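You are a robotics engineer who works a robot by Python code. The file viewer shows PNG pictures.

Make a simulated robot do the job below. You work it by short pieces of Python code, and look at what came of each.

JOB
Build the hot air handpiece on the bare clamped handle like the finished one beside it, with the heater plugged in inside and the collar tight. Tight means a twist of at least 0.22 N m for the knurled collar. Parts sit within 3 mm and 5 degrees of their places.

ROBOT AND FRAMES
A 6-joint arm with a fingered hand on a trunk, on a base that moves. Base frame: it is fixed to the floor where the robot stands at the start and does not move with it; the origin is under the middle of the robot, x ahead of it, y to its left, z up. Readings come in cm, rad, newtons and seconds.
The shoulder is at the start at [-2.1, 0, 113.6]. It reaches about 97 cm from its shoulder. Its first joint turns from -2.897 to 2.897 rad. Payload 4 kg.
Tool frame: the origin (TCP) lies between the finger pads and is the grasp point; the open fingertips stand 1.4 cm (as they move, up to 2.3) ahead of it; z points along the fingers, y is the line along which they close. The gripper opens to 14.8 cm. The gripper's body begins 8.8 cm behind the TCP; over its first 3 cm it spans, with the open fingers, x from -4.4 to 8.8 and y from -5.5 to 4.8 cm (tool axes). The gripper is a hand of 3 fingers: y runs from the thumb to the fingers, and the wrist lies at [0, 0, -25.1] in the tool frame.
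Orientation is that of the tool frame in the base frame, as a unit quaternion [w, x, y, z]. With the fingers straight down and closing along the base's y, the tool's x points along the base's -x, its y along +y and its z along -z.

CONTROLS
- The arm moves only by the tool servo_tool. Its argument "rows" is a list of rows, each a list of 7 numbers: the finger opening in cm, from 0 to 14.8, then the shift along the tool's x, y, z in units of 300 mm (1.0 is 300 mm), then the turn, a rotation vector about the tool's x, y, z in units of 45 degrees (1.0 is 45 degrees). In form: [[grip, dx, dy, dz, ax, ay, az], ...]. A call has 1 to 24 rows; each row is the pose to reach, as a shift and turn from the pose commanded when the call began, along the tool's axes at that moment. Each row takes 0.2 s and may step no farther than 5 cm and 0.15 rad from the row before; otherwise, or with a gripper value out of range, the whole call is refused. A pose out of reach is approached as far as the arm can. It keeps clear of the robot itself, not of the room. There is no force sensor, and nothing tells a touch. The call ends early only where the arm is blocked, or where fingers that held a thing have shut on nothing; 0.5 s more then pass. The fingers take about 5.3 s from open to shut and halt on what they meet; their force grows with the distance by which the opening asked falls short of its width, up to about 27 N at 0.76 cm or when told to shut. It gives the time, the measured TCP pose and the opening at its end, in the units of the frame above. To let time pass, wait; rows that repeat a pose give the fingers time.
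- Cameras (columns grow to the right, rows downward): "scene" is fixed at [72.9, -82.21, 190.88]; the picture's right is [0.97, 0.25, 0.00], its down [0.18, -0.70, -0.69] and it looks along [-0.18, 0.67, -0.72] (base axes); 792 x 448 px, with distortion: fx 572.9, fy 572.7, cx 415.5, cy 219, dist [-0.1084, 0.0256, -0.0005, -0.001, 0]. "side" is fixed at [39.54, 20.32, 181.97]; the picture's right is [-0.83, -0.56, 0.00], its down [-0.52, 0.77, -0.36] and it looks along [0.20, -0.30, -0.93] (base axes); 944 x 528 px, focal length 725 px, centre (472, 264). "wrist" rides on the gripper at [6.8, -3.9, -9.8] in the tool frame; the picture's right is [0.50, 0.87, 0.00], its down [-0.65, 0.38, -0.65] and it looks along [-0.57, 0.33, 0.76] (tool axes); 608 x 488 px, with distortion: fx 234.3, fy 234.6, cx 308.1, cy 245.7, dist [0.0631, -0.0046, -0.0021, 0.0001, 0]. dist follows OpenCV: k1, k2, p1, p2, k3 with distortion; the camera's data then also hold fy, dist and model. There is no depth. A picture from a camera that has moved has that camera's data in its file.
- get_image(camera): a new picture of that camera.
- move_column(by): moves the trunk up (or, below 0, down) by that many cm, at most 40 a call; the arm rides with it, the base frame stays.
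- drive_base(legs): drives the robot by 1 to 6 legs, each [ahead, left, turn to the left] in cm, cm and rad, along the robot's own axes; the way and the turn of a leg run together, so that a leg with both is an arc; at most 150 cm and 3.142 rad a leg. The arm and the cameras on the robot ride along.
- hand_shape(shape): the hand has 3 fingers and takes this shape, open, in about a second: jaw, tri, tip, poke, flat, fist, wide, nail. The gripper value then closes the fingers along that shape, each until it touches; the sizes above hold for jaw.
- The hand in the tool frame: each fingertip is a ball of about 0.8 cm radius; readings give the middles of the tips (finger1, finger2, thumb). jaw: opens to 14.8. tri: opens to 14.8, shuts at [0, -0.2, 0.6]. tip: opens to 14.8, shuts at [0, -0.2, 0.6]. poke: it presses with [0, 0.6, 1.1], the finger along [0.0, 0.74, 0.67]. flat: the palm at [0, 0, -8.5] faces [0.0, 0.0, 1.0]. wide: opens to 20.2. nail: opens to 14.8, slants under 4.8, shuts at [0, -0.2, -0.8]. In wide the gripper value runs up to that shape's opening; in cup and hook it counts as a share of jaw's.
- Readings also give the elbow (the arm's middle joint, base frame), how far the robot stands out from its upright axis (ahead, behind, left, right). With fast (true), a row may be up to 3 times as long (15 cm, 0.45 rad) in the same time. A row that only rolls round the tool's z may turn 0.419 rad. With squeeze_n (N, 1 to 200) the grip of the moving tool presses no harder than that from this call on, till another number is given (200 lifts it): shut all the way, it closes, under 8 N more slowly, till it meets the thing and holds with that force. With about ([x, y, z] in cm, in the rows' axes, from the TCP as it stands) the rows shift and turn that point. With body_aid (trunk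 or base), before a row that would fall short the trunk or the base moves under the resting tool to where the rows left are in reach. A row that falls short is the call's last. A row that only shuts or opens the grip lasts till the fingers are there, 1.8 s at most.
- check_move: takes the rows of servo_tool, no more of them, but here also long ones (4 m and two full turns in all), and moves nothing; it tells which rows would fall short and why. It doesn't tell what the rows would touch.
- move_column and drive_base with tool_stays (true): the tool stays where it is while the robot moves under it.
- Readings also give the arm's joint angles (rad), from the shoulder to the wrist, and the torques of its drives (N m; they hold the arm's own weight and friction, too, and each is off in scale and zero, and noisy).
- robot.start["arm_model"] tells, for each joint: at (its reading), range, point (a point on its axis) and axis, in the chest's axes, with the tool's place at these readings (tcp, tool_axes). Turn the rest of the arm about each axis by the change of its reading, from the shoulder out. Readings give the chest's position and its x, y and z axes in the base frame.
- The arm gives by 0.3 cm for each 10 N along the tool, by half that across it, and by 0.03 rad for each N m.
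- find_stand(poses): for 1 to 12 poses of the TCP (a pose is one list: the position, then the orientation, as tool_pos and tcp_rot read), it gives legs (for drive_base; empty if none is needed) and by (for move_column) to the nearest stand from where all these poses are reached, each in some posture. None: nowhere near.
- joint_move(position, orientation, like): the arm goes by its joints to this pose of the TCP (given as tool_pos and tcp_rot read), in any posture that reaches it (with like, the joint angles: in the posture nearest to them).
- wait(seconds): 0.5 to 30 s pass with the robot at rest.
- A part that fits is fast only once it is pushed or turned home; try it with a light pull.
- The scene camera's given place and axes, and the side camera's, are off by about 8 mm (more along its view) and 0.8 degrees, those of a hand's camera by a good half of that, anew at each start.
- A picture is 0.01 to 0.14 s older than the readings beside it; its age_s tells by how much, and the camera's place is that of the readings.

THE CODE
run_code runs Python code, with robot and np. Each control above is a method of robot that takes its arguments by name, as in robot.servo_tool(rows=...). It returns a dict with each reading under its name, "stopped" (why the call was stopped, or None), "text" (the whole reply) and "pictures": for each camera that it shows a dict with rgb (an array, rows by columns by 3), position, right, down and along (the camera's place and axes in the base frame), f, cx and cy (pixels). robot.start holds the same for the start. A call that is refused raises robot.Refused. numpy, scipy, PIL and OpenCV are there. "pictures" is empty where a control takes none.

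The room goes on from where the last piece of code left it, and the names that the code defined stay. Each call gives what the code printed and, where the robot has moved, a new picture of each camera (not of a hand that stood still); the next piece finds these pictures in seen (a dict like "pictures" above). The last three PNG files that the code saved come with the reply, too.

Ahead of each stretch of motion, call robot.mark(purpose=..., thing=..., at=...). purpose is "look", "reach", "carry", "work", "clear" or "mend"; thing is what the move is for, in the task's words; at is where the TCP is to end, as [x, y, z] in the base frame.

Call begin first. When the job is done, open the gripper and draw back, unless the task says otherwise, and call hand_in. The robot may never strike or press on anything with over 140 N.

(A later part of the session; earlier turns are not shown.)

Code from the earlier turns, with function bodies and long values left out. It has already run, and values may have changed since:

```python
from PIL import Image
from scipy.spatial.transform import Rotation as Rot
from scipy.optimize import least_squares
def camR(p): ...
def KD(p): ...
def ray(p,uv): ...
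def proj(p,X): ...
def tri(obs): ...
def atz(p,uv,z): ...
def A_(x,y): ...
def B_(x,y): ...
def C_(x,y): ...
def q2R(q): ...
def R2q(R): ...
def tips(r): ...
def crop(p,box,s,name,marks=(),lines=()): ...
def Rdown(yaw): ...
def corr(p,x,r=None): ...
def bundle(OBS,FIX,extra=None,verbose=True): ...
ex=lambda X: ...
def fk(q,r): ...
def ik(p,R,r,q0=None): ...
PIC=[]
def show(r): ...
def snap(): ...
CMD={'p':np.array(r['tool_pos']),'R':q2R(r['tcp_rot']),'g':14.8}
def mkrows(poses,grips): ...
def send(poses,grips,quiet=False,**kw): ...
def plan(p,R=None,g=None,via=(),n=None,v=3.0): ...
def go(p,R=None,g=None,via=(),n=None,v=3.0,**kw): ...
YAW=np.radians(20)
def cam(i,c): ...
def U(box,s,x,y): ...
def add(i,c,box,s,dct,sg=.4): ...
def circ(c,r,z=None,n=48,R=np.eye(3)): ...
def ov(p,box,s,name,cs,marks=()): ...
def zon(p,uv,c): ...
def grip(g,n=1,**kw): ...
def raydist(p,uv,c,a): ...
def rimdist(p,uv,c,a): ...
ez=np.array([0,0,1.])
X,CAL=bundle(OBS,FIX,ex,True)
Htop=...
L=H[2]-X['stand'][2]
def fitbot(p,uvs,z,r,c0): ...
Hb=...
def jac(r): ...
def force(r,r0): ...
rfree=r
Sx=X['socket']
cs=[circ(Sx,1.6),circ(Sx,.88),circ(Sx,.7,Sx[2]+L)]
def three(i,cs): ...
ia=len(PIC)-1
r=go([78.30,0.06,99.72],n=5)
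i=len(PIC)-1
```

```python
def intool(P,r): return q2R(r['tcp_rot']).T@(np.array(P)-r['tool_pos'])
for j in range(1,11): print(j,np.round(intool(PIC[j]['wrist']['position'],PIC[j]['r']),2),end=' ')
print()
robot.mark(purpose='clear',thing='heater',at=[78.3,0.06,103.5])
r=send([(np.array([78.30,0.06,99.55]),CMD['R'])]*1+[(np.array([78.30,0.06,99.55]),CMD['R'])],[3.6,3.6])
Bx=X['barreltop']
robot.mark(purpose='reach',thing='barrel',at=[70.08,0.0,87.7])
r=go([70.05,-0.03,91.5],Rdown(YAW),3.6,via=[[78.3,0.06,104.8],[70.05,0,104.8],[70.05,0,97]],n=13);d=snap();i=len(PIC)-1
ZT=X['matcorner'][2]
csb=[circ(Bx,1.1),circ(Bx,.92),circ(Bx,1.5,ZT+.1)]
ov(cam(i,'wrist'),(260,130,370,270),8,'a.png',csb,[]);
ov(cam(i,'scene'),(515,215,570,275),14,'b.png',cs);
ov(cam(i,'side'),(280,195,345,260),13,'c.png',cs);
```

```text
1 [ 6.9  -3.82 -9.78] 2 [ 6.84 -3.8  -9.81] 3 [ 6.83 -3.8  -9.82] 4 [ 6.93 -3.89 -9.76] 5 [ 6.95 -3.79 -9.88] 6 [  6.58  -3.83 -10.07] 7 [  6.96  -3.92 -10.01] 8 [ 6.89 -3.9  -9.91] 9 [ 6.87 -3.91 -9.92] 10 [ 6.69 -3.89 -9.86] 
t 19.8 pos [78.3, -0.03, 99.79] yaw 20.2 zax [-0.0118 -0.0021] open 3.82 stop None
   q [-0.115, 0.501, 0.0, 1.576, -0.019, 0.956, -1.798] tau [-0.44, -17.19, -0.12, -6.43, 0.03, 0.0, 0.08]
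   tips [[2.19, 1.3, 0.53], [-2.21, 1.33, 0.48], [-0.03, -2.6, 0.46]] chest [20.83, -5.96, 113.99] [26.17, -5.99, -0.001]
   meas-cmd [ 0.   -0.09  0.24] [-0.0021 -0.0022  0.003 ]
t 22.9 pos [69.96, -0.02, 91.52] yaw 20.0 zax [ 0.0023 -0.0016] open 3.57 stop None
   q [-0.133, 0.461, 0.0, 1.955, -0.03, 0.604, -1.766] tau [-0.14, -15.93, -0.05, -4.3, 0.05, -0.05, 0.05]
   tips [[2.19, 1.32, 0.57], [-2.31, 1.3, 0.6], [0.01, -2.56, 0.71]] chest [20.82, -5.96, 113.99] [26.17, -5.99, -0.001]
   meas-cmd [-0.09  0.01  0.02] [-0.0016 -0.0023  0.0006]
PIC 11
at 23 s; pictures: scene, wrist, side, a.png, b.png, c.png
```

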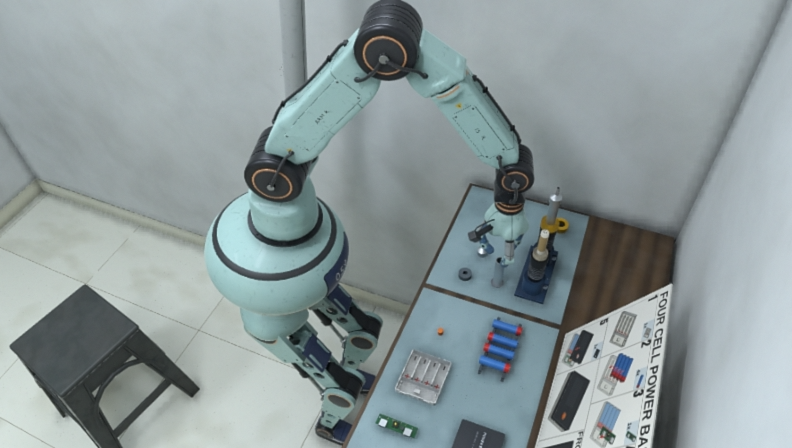

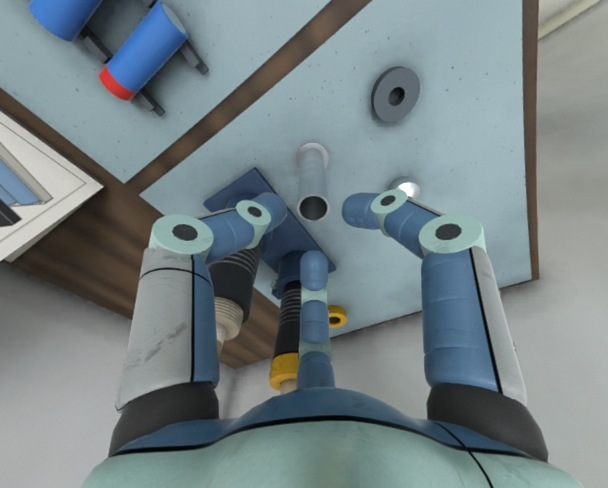

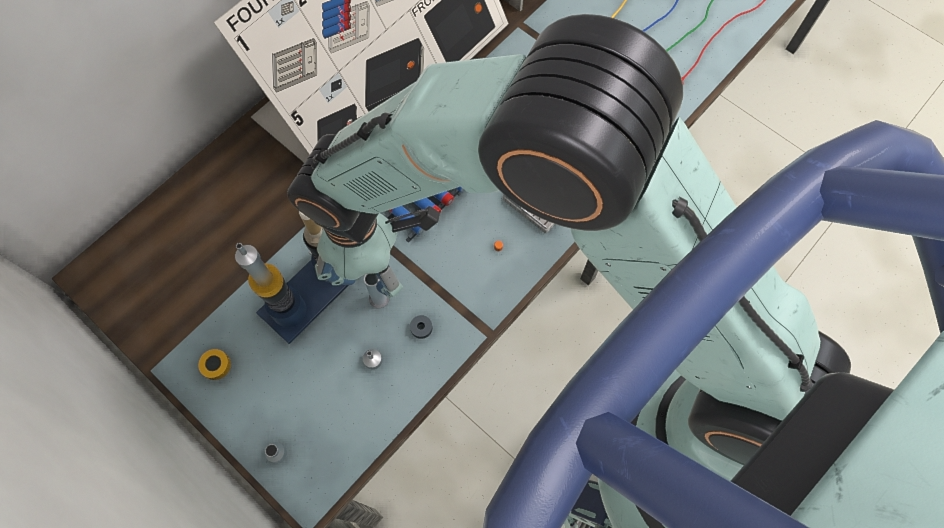

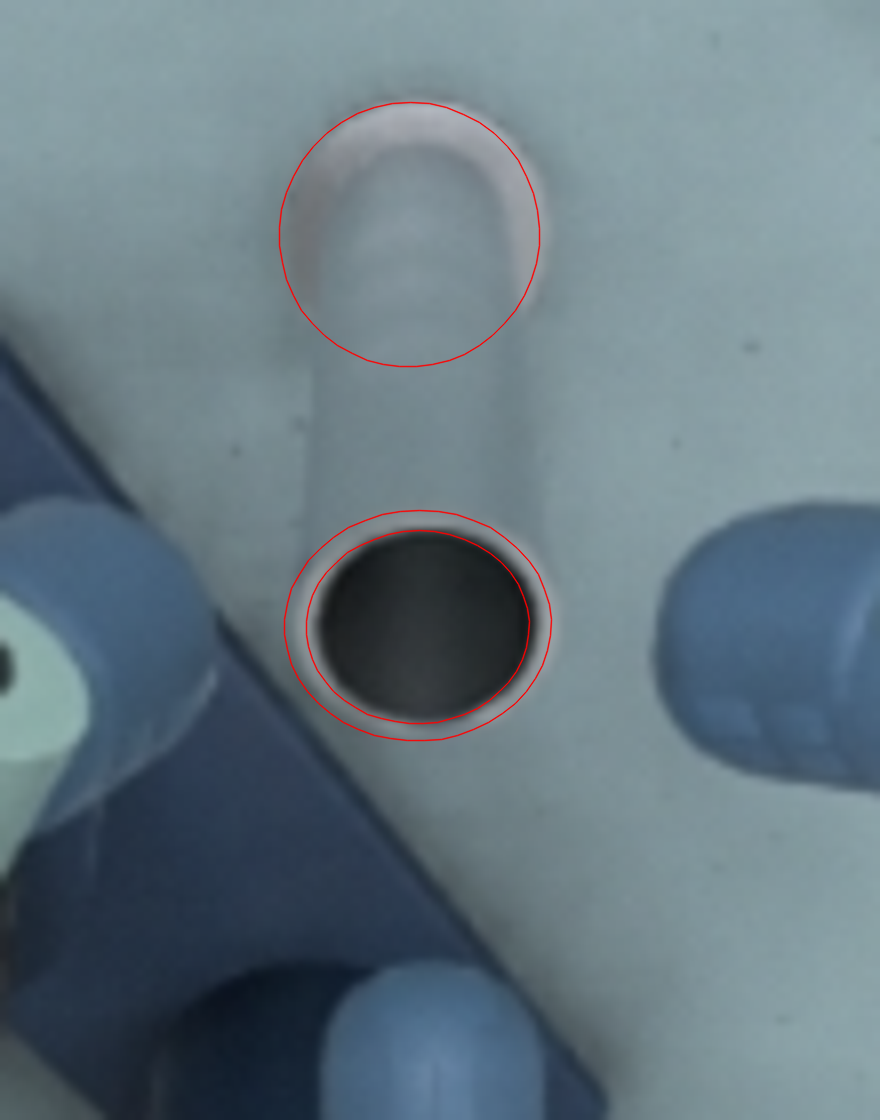

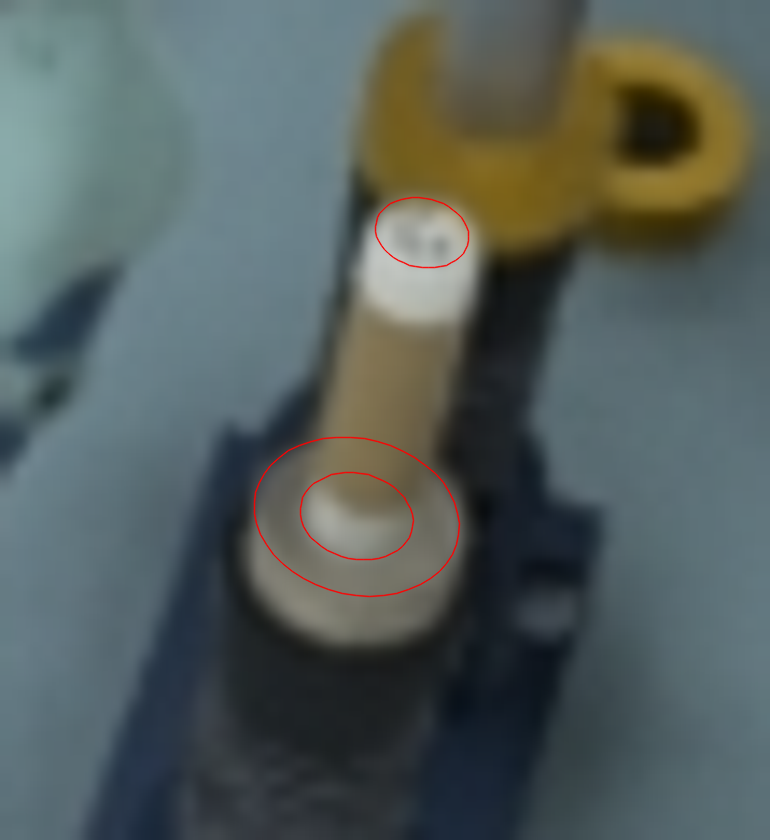

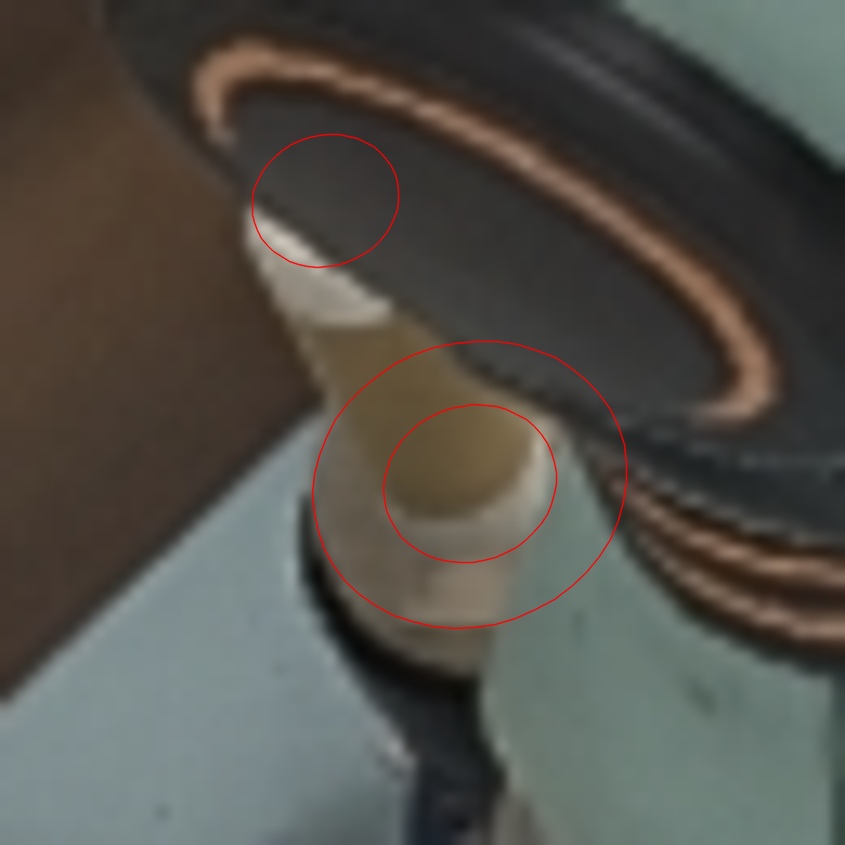

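```python
Rs=[camR(PIC[j]['wrist'])@q2R(PIC[j]['r']['tcp_rot']) for j in range(12)]
Rm=Rot.from_matrix(Rs).mean().as_matrix();print(Rm)
pm=np.mean([intool(PIC[j]['wrist']['position'],PIC[j]['r']) for j in (0,1,2,4,5,6,7,8,10,11)],0);print(pm)
def camT(j):
    p=dict(PIC[j]['wrist']);p['position']=np.array([6.8,-3.92,-9.84]);p['right'],p['down'],p['along']=Rm
    return corr(p,CAL['wrist'])
def w2t(j,P):  # world point as seen in wrist picture j -> tool frame
    c=cam(j,'wrist');t=camT(j);return t['position']+camR(t).T@camR(c)@(np.array(P)-c['position'])
print('heater top/bottom in tool',w2t(5,Htop),w2t(5,Hb))
Bn=atz(cam(11,'wrist'),U((260,130),8,427,625),Bx[2]);print(Bn,w2t(11,Bn),w2t(11,Bn-[0,0,8.4]))
```

```text
[[ 0.49961663  0.86624611  0.00094901]
 [-0.65438913  0.37814325 -0.65481489]
 [-0.56758971  0.32653539  0.7557887 ]]
[ 6.86419427 -3.86233873 -9.88028242]
heater top/bottom in tool [-0.22288253  0.06782939 -0.98403685] [-0.30433632  0.02215218  5.72174615]
[70.01600881  0.15208645 88.47039724] [-0.20231381  0.03372503  3.05383217] [-0.19114479  0.04456744 11.45381775]
at 23 s; pictures: none, as the robot has not moved
```

```python
r=go([70.03,-0.05,87.6],g=3.0,n=4);d=snap();ia=len(PIC)-1
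r=grip(0,squeeze_n=12);d=snap();i=len(PIC)-1
Image.fromarray(np.hstack([ov(cam(j,'wrist'),(270,140,360,280),8,None,[]) for j in (ia,i)])).save('a.png')
```

```text
t 24.2 pos [69.98, -0.05, 87.6] yaw 20.0 zax [ 0.0023 -0.0016] open 3.07 stop None
   q [-0.131, 0.543, 0.0, 1.958, -0.033, 0.518, -1.763] tau [-0.41, -15.75, -0.08, -4.02, 0.01, -0.07, 0.07]
   tips [[2.01, 1.06, 0.58], [-2.01, 1.18, 0.64], [-0.05, -2.26, 0.59]] chest [20.8, -5.96, 113.99] [26.17, -5.99, -0.001]
   meas-cmd [-0.05  0.    0.  ] [-0.0016 -0.0023  0.0006]
PIC 12
t 25.6 pos [70.02, -0.06, 87.55] yaw 20.0 zax [ 0.0023 -0.0016] open 1.78 stop None
   q [-0.131, 0.543, 0.0, 1.958, -0.033, 0.518, -1.763] tau [-0.5, -16.51, -0.18, -4.12, 0.08, 0.01, 0.08]
   tips [[1.5, 0.76, 0.43], [-1.39, 0.84, 0.55], [0.0, -1.57, 0.52]] chest [20.83, -5.96, 113.99] [26.17, -5.99, -0.001]
   meas-cmd [-0.01 -0.01 -0.05] [-0.0016 -0.0023  0.0006]
PIC 13
at 26 s; pictures: scene, wrist, side, a.png
```

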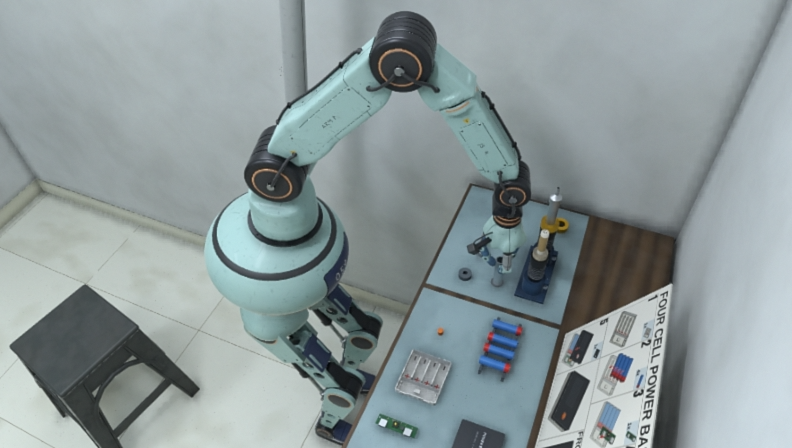

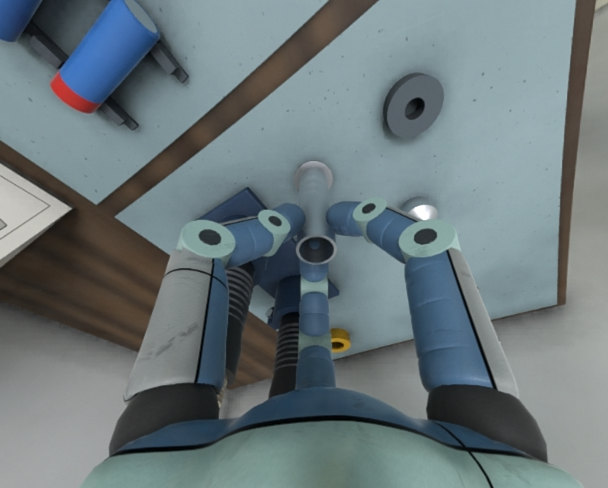

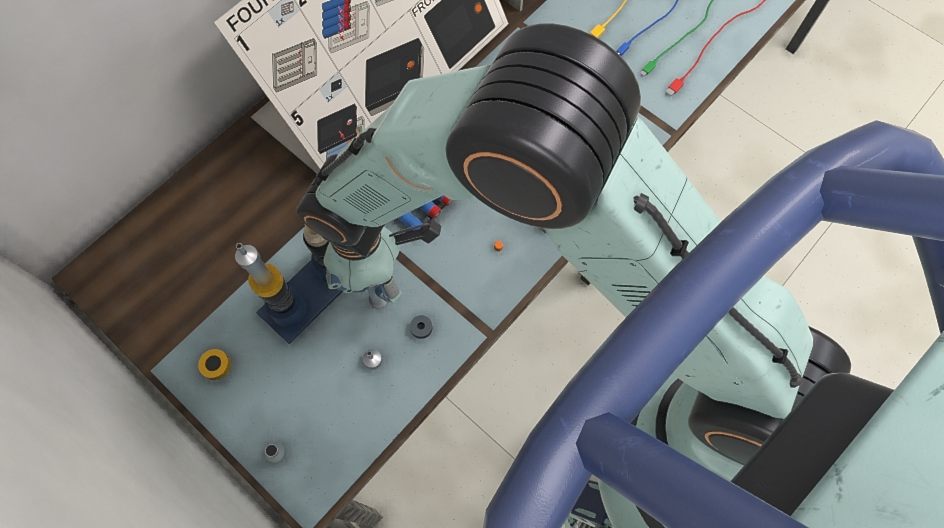

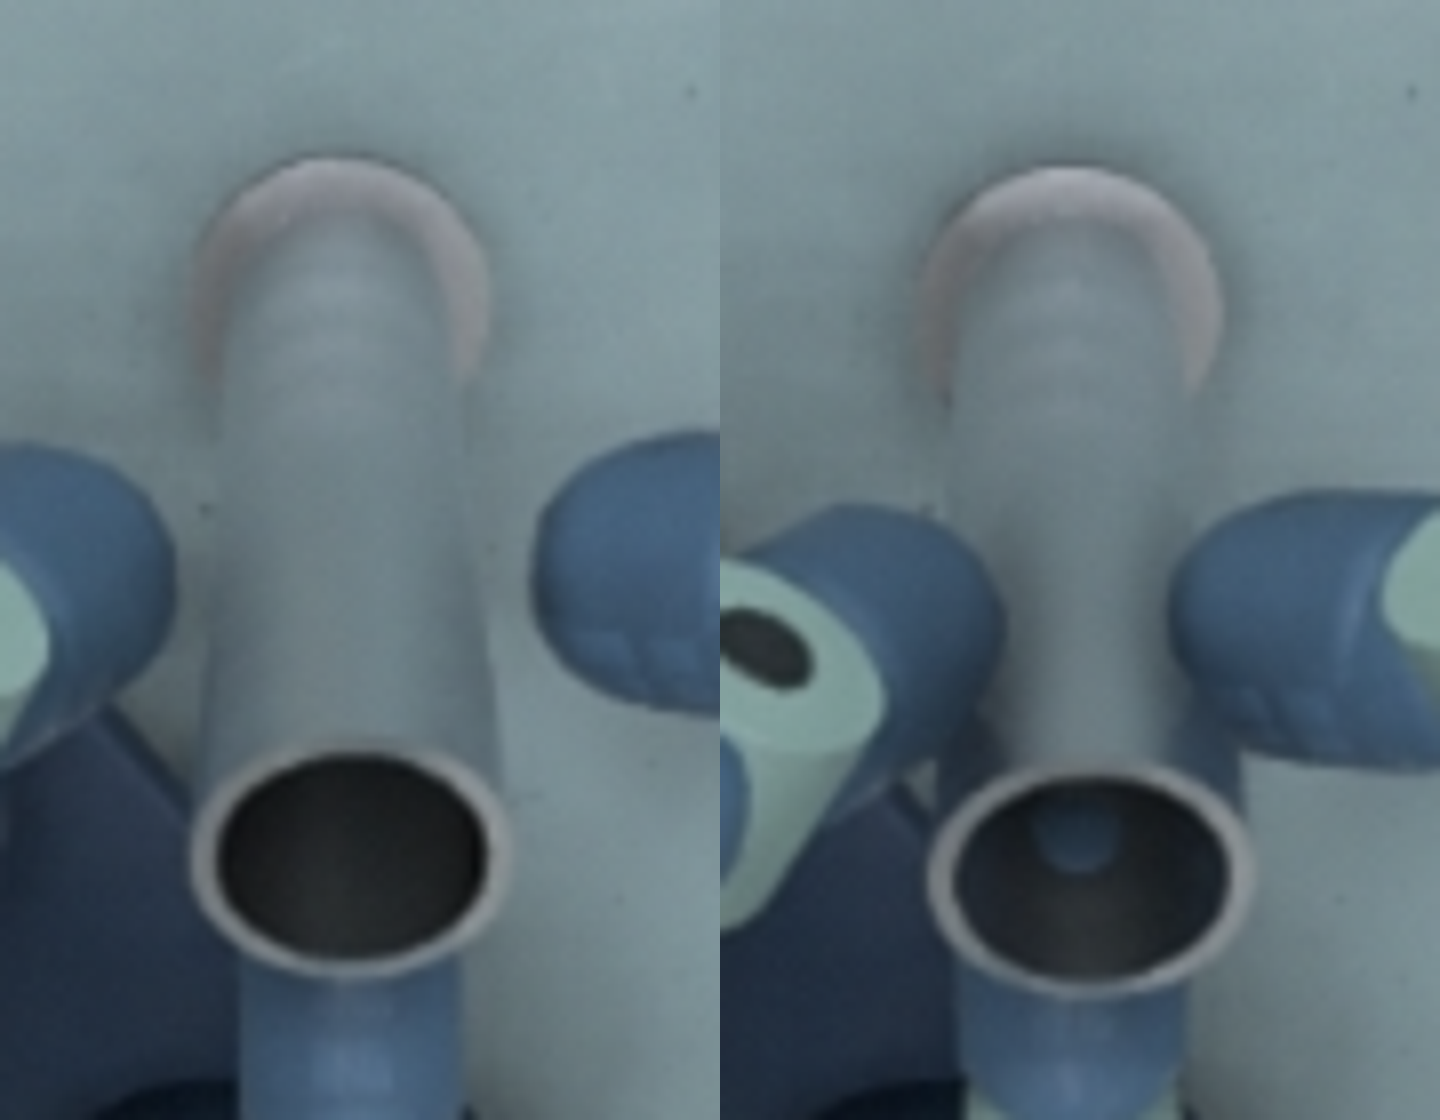

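```python
robot.mark(purpose='carry',thing='barrel',at=[78.37,0.02,101.3])
pl=plan([78.35,0.0,109.8],via=[[70.03,-0.05,100],[70.5,-0.05,111],[77,0,111.3]],n=13);print(np.round([p for p,R in pl[0]],1).tolist())
r=send(*pl);rfree=r;d=snap();i=len(PIC)-1
HT=Sx+[0,0,L];cs=[circ(HT,.7),circ(Sx,1.6)]
ov(cam(i,'wrist'),(270,130,360,280),8,'a.png',cs,[]);
ov(cam(i,'scene'),(515,185,580,270),12,'b.png',cs);
ov(cam(i,'side'),(260,160,345,260),10,'c.png',cs);
```

```text
[[70.0, -0.0, 88.5], [70.0, -0.0, 90.1], [70.0, -0.0, 92.3], [70.1, -0.0, 94.9], [70.1, -0.0, 97.9], [70.1, -0.0, 101.1], [70.2, -0.0, 104.3], [70.5, -0.0, 107.5], [71.7, -0.0, 110.2], [74.0, -0.0, 111.2], [76.2, -0.0, 111.0], [77.7, -0.0, 110.4], [78.4, 0.0, 109.8]]
t 28.6 pos [78.33, 0.02, 109.95] yaw 20.0 zax [ 0.0023 -0.0016] open 1.79 stop None
   q [-0.117, 0.386, 0.0, 1.454, -0.016, 1.182, -1.799] tau [-0.63, -17.1, 0.02, -6.72, 0.02, -0.05, 0.11]
   tips [[1.5, 0.76, 0.43], [-1.39, 0.84, 0.55], [0.0, -1.57, 0.52]] chest [20.83, -5.96, 113.99] [26.17, -5.99, -0.001]
   meas-cmd [-0.02  0.02  0.15] [-0.0016 -0.0023  0.0006]
PIC 14
at 29 s; pictures: scene, wrist, side, a.png, b.png, c.png
```

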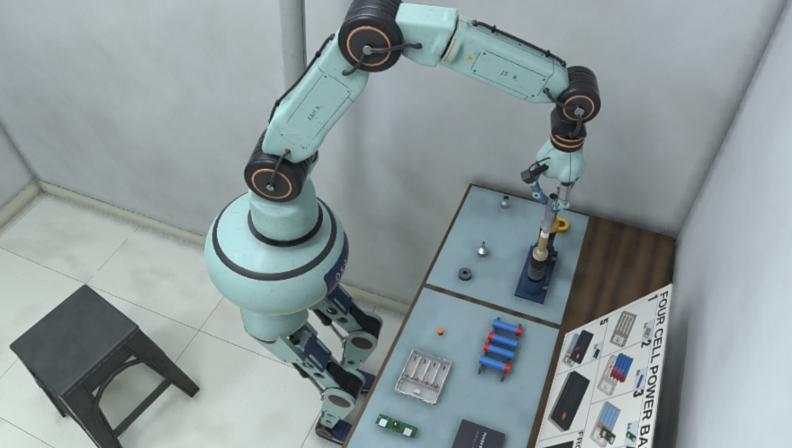

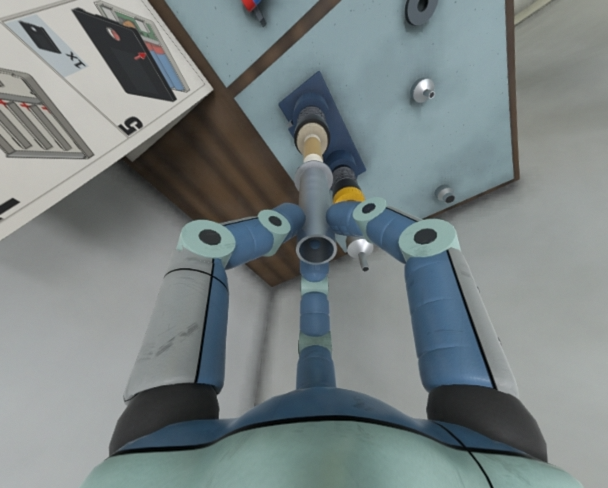

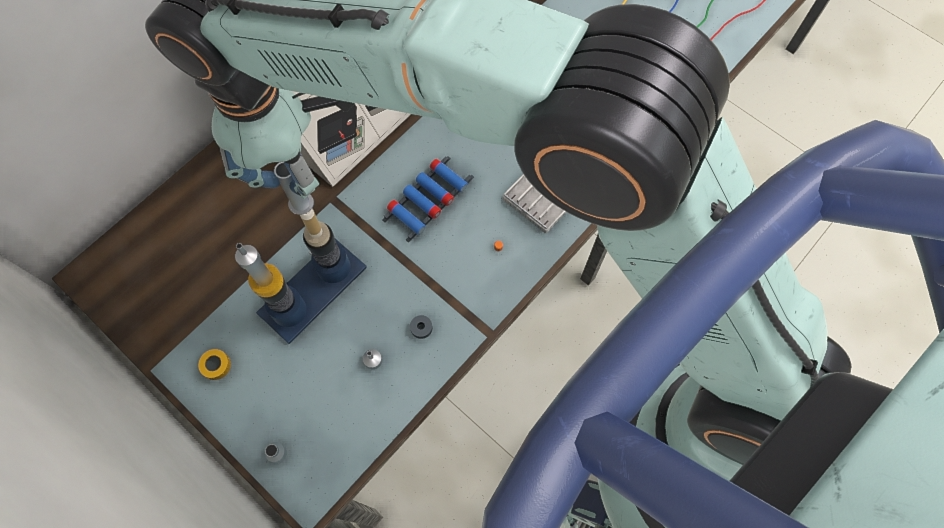

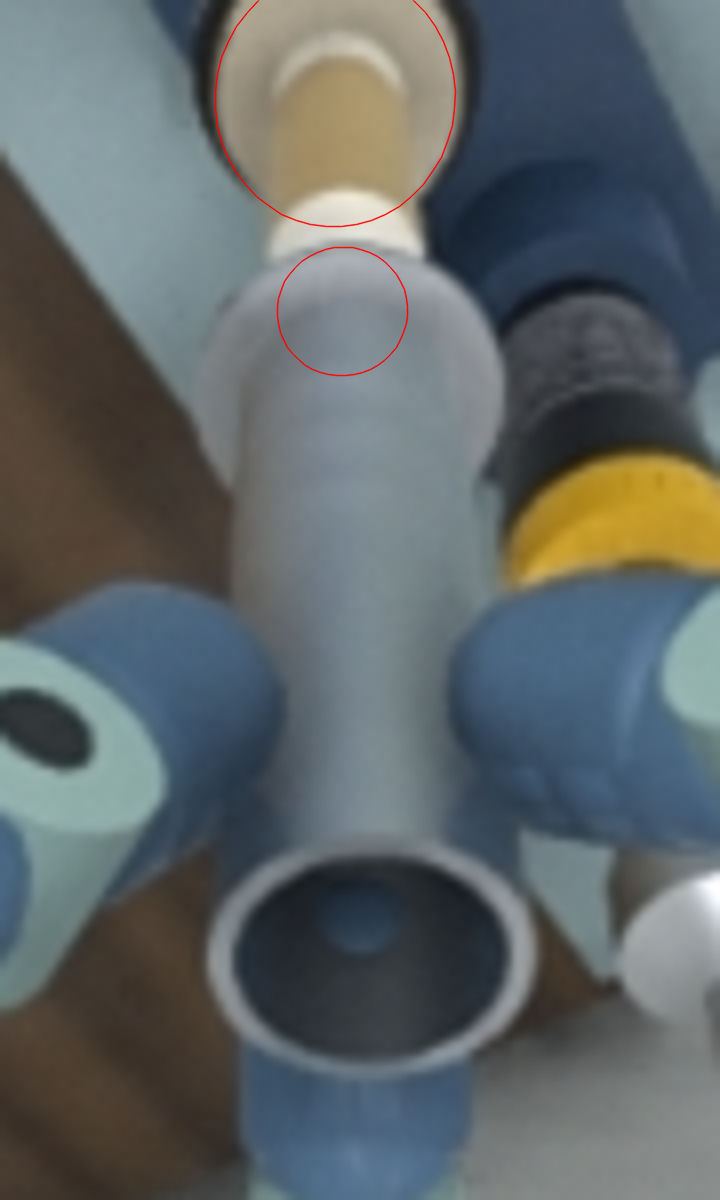

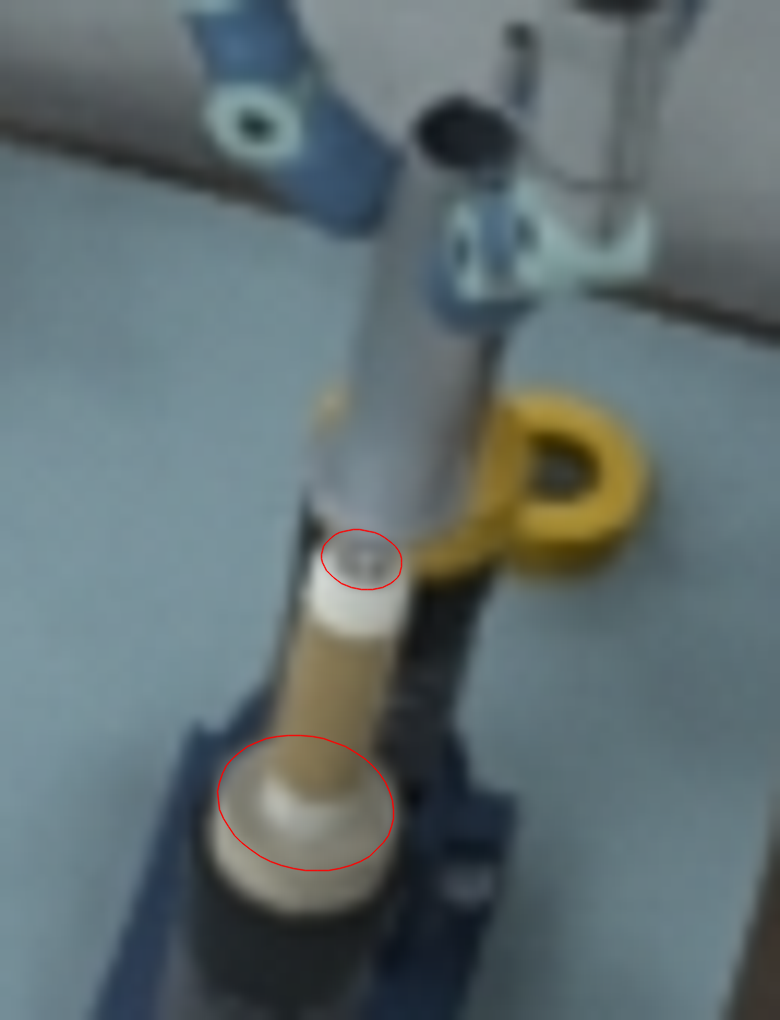

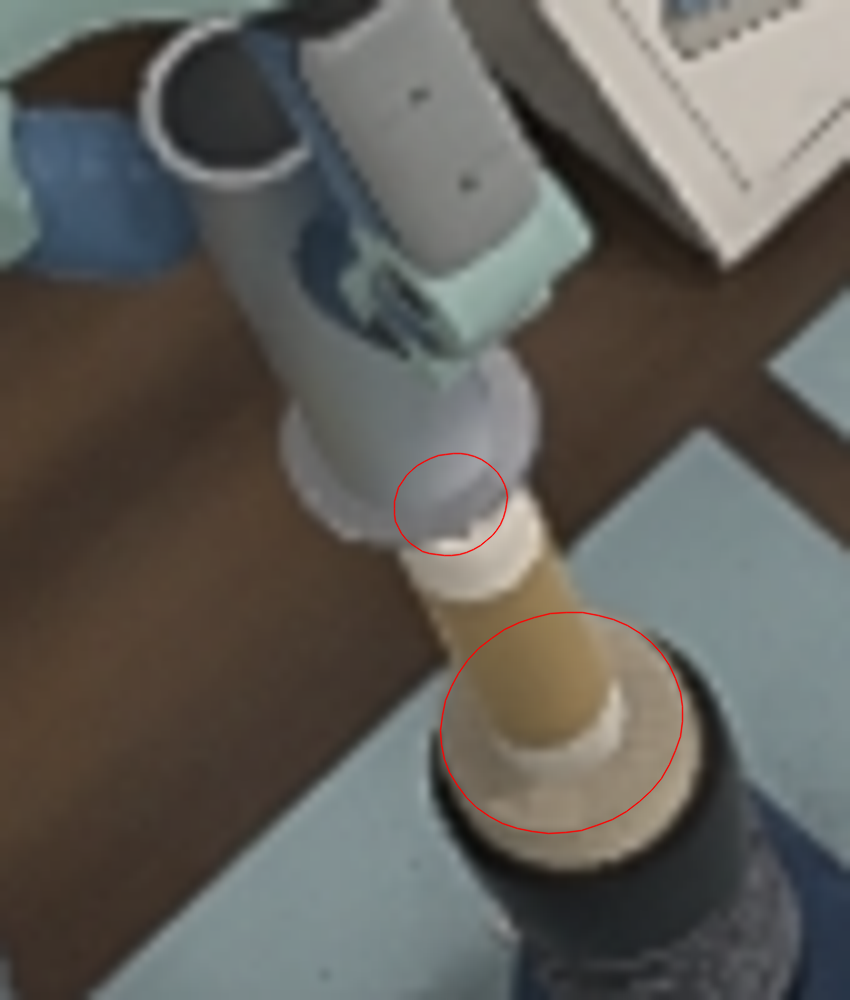

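```python
from scipy.ndimage import map_coordinates,gaussian_filter
def edges(p,c,r,ang,w=1.8,R=np.eye(3),pol=0):
    im=gaussian_filter(p['rgb'].astype(float),(.5,.5,0));out=[]
    for a in np.radians(ang):
        f=lambda a,rr=r:proj(p,np.array(c)+R@np.array([rr*np.cos(a),rr*np.sin(a),0]))
        u=f(a);t=f(a+.01)-f(a-.01);n=np.array([t[1],-t[0]]);n/=np.linalg.norm(n)
        if n@(f(a,r*1.05)-u)<0:n=-n
        s=np.arange(-w,w+.01,.1);P=u+s[:,None]*n
        v=np.stack([map_coordinates(im[...,k],[P[:,1],P[:,0]],order=3) for k in range(3)],1)
        G=np.gradient(v,axis=0);g=np.linalg.norm(G,axis=1) if pol==0 else pol*G.sum(1)
        k=g.argmax()
        if 0<k<len(s)-1: out.append(P[k])
    return out
def fitc(views,c0,r,z=None,fr=False):
    def un(v): return np.r_[v[:2],v[2] if z is None else z],(v[3] if fr else r)
    def f(v):
        c,rr=un(v);return np.r_[[rimdist(p,u,c,ez)-rr for p,us in views for u in us],1e-4*(v[2:]-[c0[2],r])]
    o=least_squares(f,np.r_[c0,r],loss='soft_l1',f_scale=.03);c,rr=un(o.x);return c,round(rr,3),round(float(np.std(o.fun)),3)
W,Sd,Sc=cam(14,'wrist'),cam(14,'side'),cam(14,'scene')
# heater cap lower rim
cap=HT-[0,0,1.05]
eW=edges(W,cap,.88,np.arange(180,285,10));eS=edges(Sd,cap,.88,np.arange(100,210,10));eC=edges(Sc,cap,.88,np.arange(220,315,10))
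print('cap side+scene',fitc([(Sd,eS),(Sc,eC)],cap,.88));print('cap wrist',fitc([(W,eW)],cap,.88,cap[2]),'side',fitc([(Sd,eS)],cap,.88,cap[2]))
Bt,e=tri([(W,U((270,130),8,372,959)),(Sd,U((260,160),10,231,105)),(Sc,U((515,185),12,466,133))]);print(Bt,e)
fl=Bt-[0,0,8.35]
fW=edges(W,fl,1.5,np.arange(140,325,12));fS=edges(Sd,fl,1.5,np.r_[60:130:10,190:270:10])
print('flange wrist',fitc([(W,fW)],fl,1.5,fl[2],True),'side',fitc([(Sd,fS)],fl,1.5,fl[2],True),'both',fitc([(W,fW),(Sd,fS)],fl,1.5,None,True))
crop(W,(270,130,360,200),12,'a.png',eW+fW);crop(Sd,(280,185,335,245),14,'b.png',eS+fS);
```

```text
cap side+scene (array([78.42868664,  0.20275391, 99.51688019]), 0.88, 0.028)
cap wrist (array([78.36106005,  0.23912884, 99.49346578]), 0.88, 0.005) side (array([78.40963824,  0.16900971, 99.49346578]), 0.88, 0.009)
[ 78.49441484   0.36194501 110.9095496 ] [array([-0.4,  1.6]), array([-0. ,  0.1]), array([-0.3,  0.3])]
flange wrist (array([ 78.47744655,   0.36031274, 102.5595496 ]), np.float64(1.569), 0.022) side (array([ 78.45977601,   0.23430306, 102.5595496 ]), np.float64(1.544), 0.015) both (array([ 78.39672442,   0.27432463, 102.72964359]), np.float64(1.542), 0.022)
at 29 s; pictures: a.png, b.png
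```

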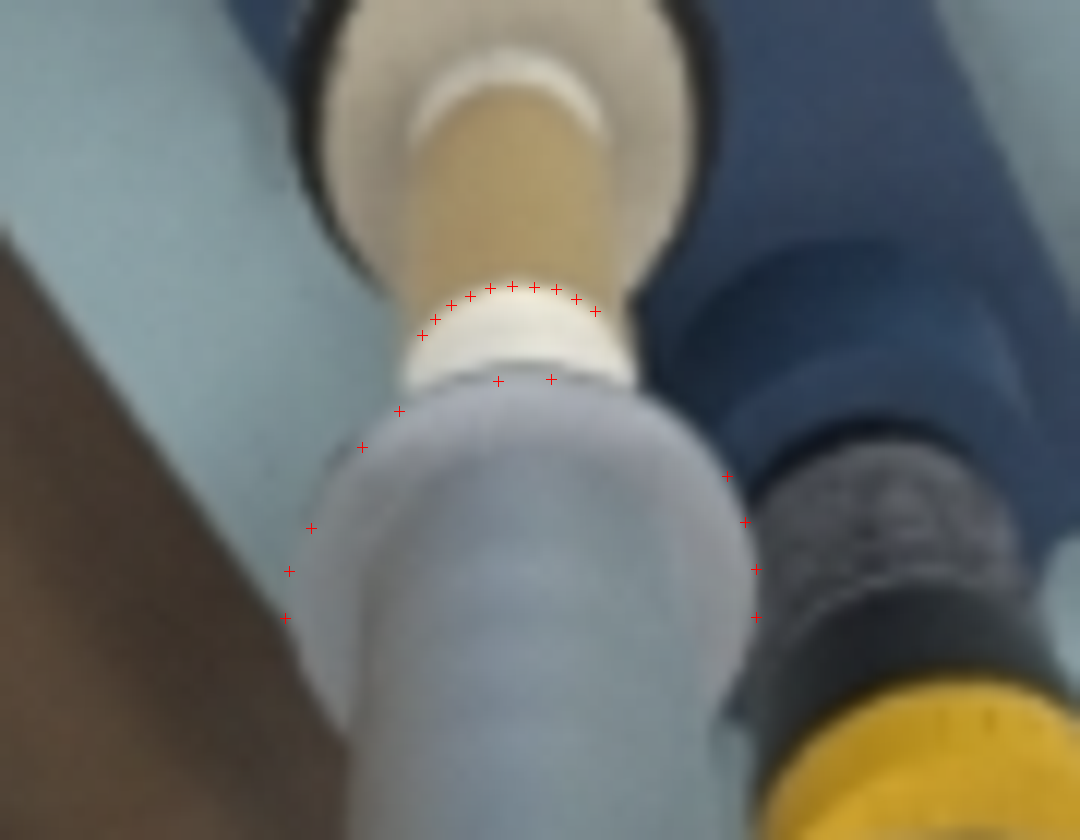

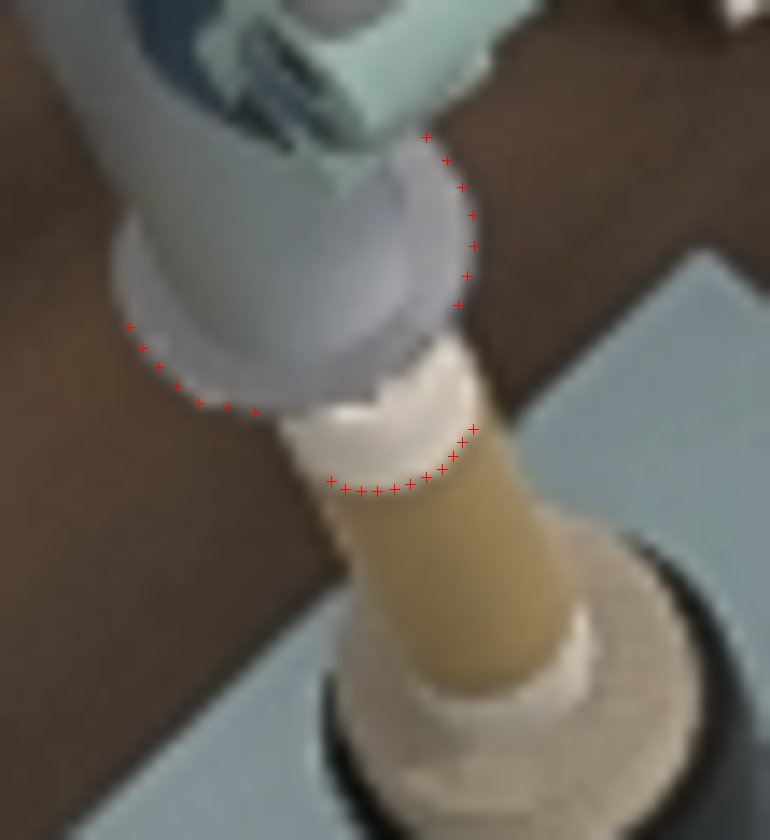

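```python
Rb=Rot.from_rotvec([0.008,0,0]).as_matrix()@Rdown(YAW)
r=go([78.30,-0.13,107.0],Rb,via=[[78.30,-0.13,108.9]],n=6);F=force(r,rfree);print(F)
if F[2]>-4 and r['tool_pos'][2]-CMD['p'][2]<.3:
    r=go([78.30,-0.10,104.5],n=5);F=force(r,rfree);print(F)
d=snap();i=len(PIC)-1
cs=[circ(Sx,1.6)]
ov(cam(i,'wrist'),(270,130,360,280),8,'a.png',cs,[]);
ov(cam(i,'scene'),(515,185,580,270),12,'b.png',cs);
ov(cam(i,'side'),(260,160,345,260),10,'c.png',cs);
```

```text
t 30.1 pos [78.34, -0.15, 107.05] yaw 20.0 zax [0.0002 0.0102] open 1.78 stop None
   q [-0.11, 0.407, 0.0, 1.503, -0.005, 1.11, -1.81] tau [-0.62, -17.07, -0.01, -6.62, 0.04, -0.06, 0.1]
   tips [[1.5, 0.76, 0.43], [-1.39, 0.84, 0.55], [0.0, -1.57, 0.52]] chest [20.83, -5.96, 113.99] [26.17, -5.99, -0.001]
   meas-cmd [ 0.04 -0.02  0.05] [ 0.0022 -0.0002  0.0006]
[-0.1 -0.  -0.1]
t 31.5 pos [78.31, -0.25, 104.53] yaw 20.0 zax [0.0022 0.0105] open 1.78 stop None
   q [-0.108, 0.435, 0.0, 1.536, -0.005, 1.049, -1.812] tau [-0.37, -17.1, -0.12, -6.38, 0.04, -0.05, 0.1]
   tips [[1.5, 0.76, 0.43], [-1.39, 0.85, 0.5], [0.0, -1.57, 0.52]] chest [20.83, -5.96, 113.99] [26.17, -5.99, -0.001]
   meas-cmd [ 0.01 -0.15  0.03] [ 0.0025 -0.0022  0.0006]
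[-0.5 -0.5 -0. ]
PIC 15
at 32 s; pictures: scene, wrist, side, a.png, b.png, c.png
```

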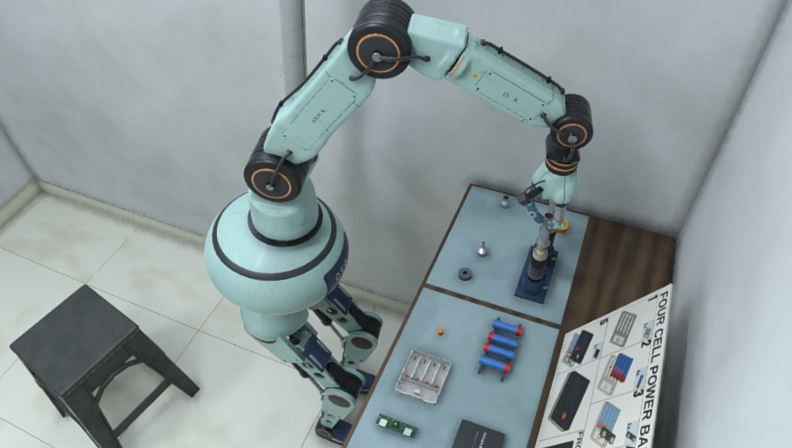

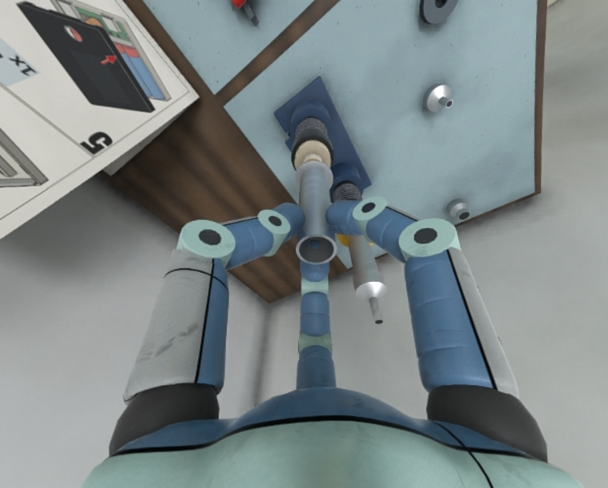

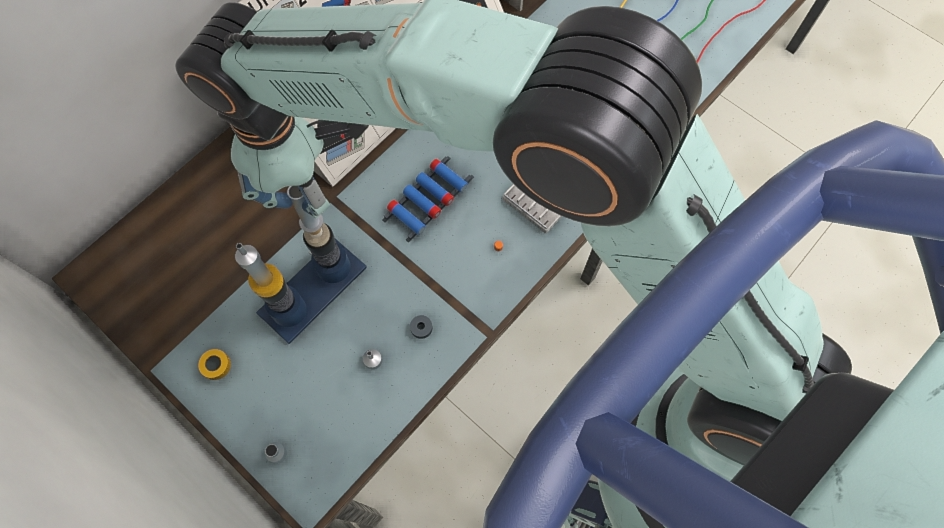

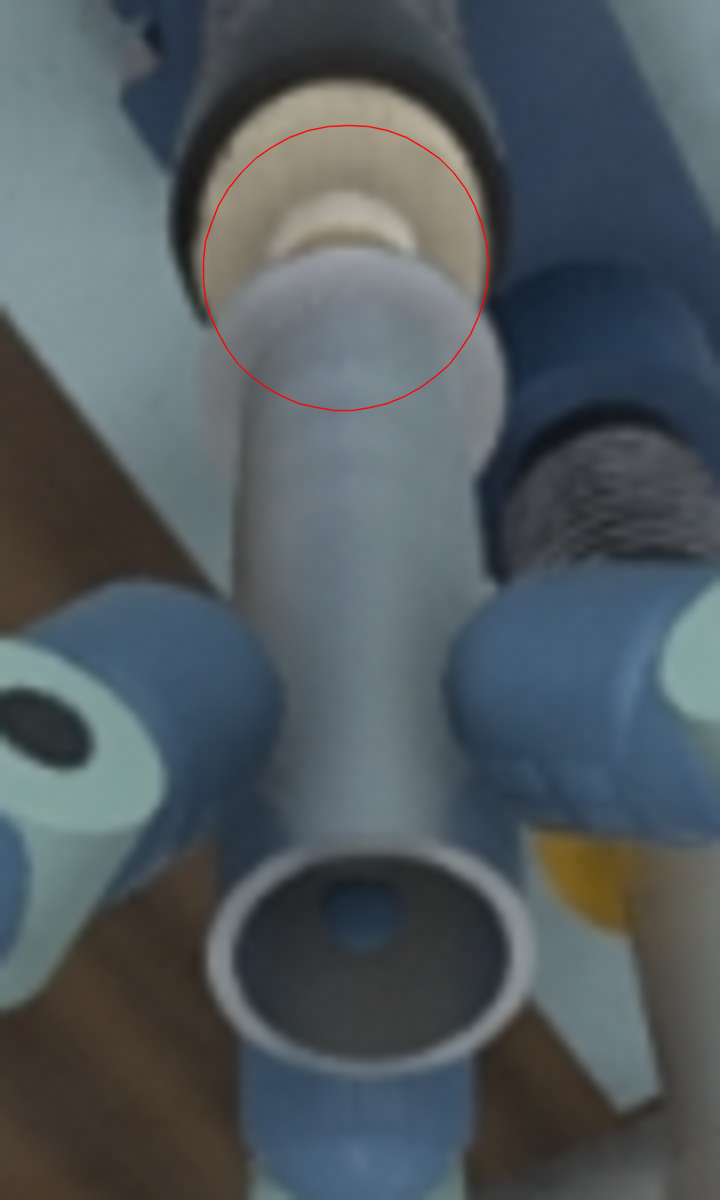

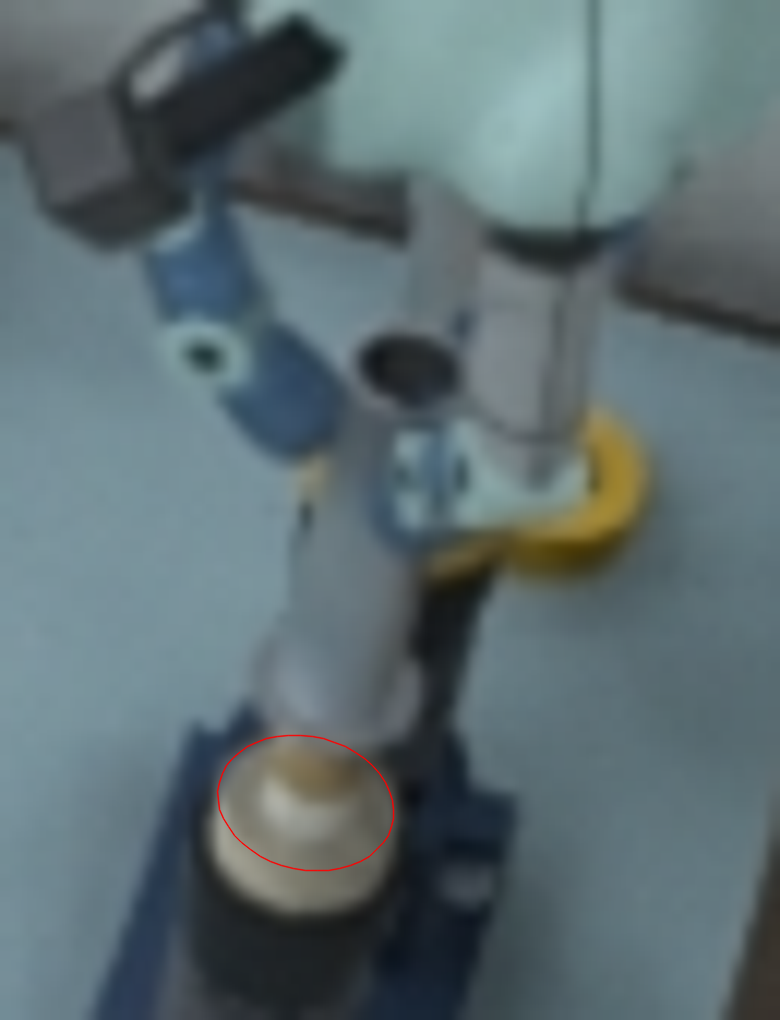

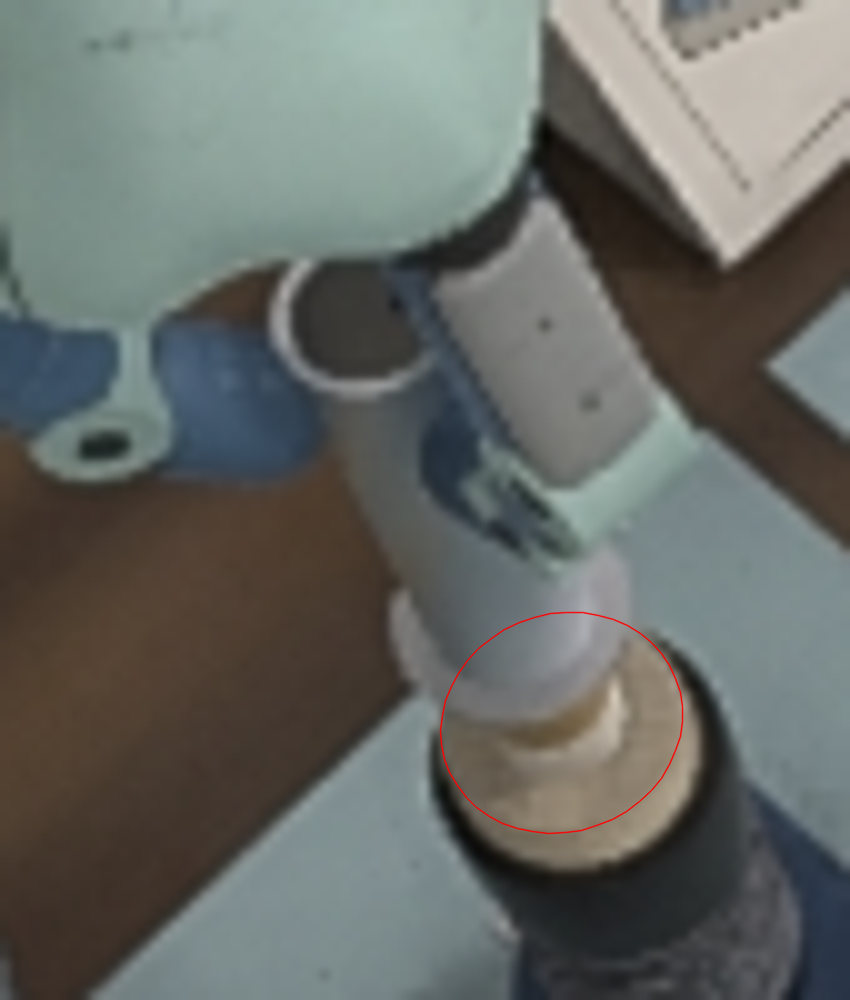

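```python
r=go([78.30,-0.08,100.95],n=6);F=force(r,rfree);print(F)
d=snap();i=len(PIC)-1
LB=Bx[2]-ZT;print(LB)
cs=[circ(Sx,1.55),circ(Sx,1.1,Sx[2]+LB)]
ov(cam(i,'wrist'),(270,130,360,280),8,'a.png',cs,[]);
ov(cam(i,'scene'),(515,195,580,270),12,'b.png',cs);
ov(cam(i,'side'),(270,180,345,260),12,'c.png',cs);
```

```text
t 33.0 pos [78.38, 0.02, 101.1] yaw 20.3 zax [0.0029 0.0066] open 1.84 stop None
   q [-0.11, 0.471, 0.0, 1.576, -0.005, 0.97, -1.81] tau [-0.1, -14.85, -0.14, -4.68, -0.07, 0.06, 0.06]
   tips [[1.5, 0.76, 0.43], [-1.4, 0.79, 0.54], [-0.05, -1.4, 0.47]] chest [20.77, -5.94, 114.04] [26.17, -5.99, -0.001]
   meas-cmd [0.08 0.1  0.15] [-0.0014 -0.0029  0.0049]
[-1.4 -1.  -4. ]
PIC 16
8.451286442569796
at 33 s; pictures: scene, wrist, side, a.png, b.png, c.png
```

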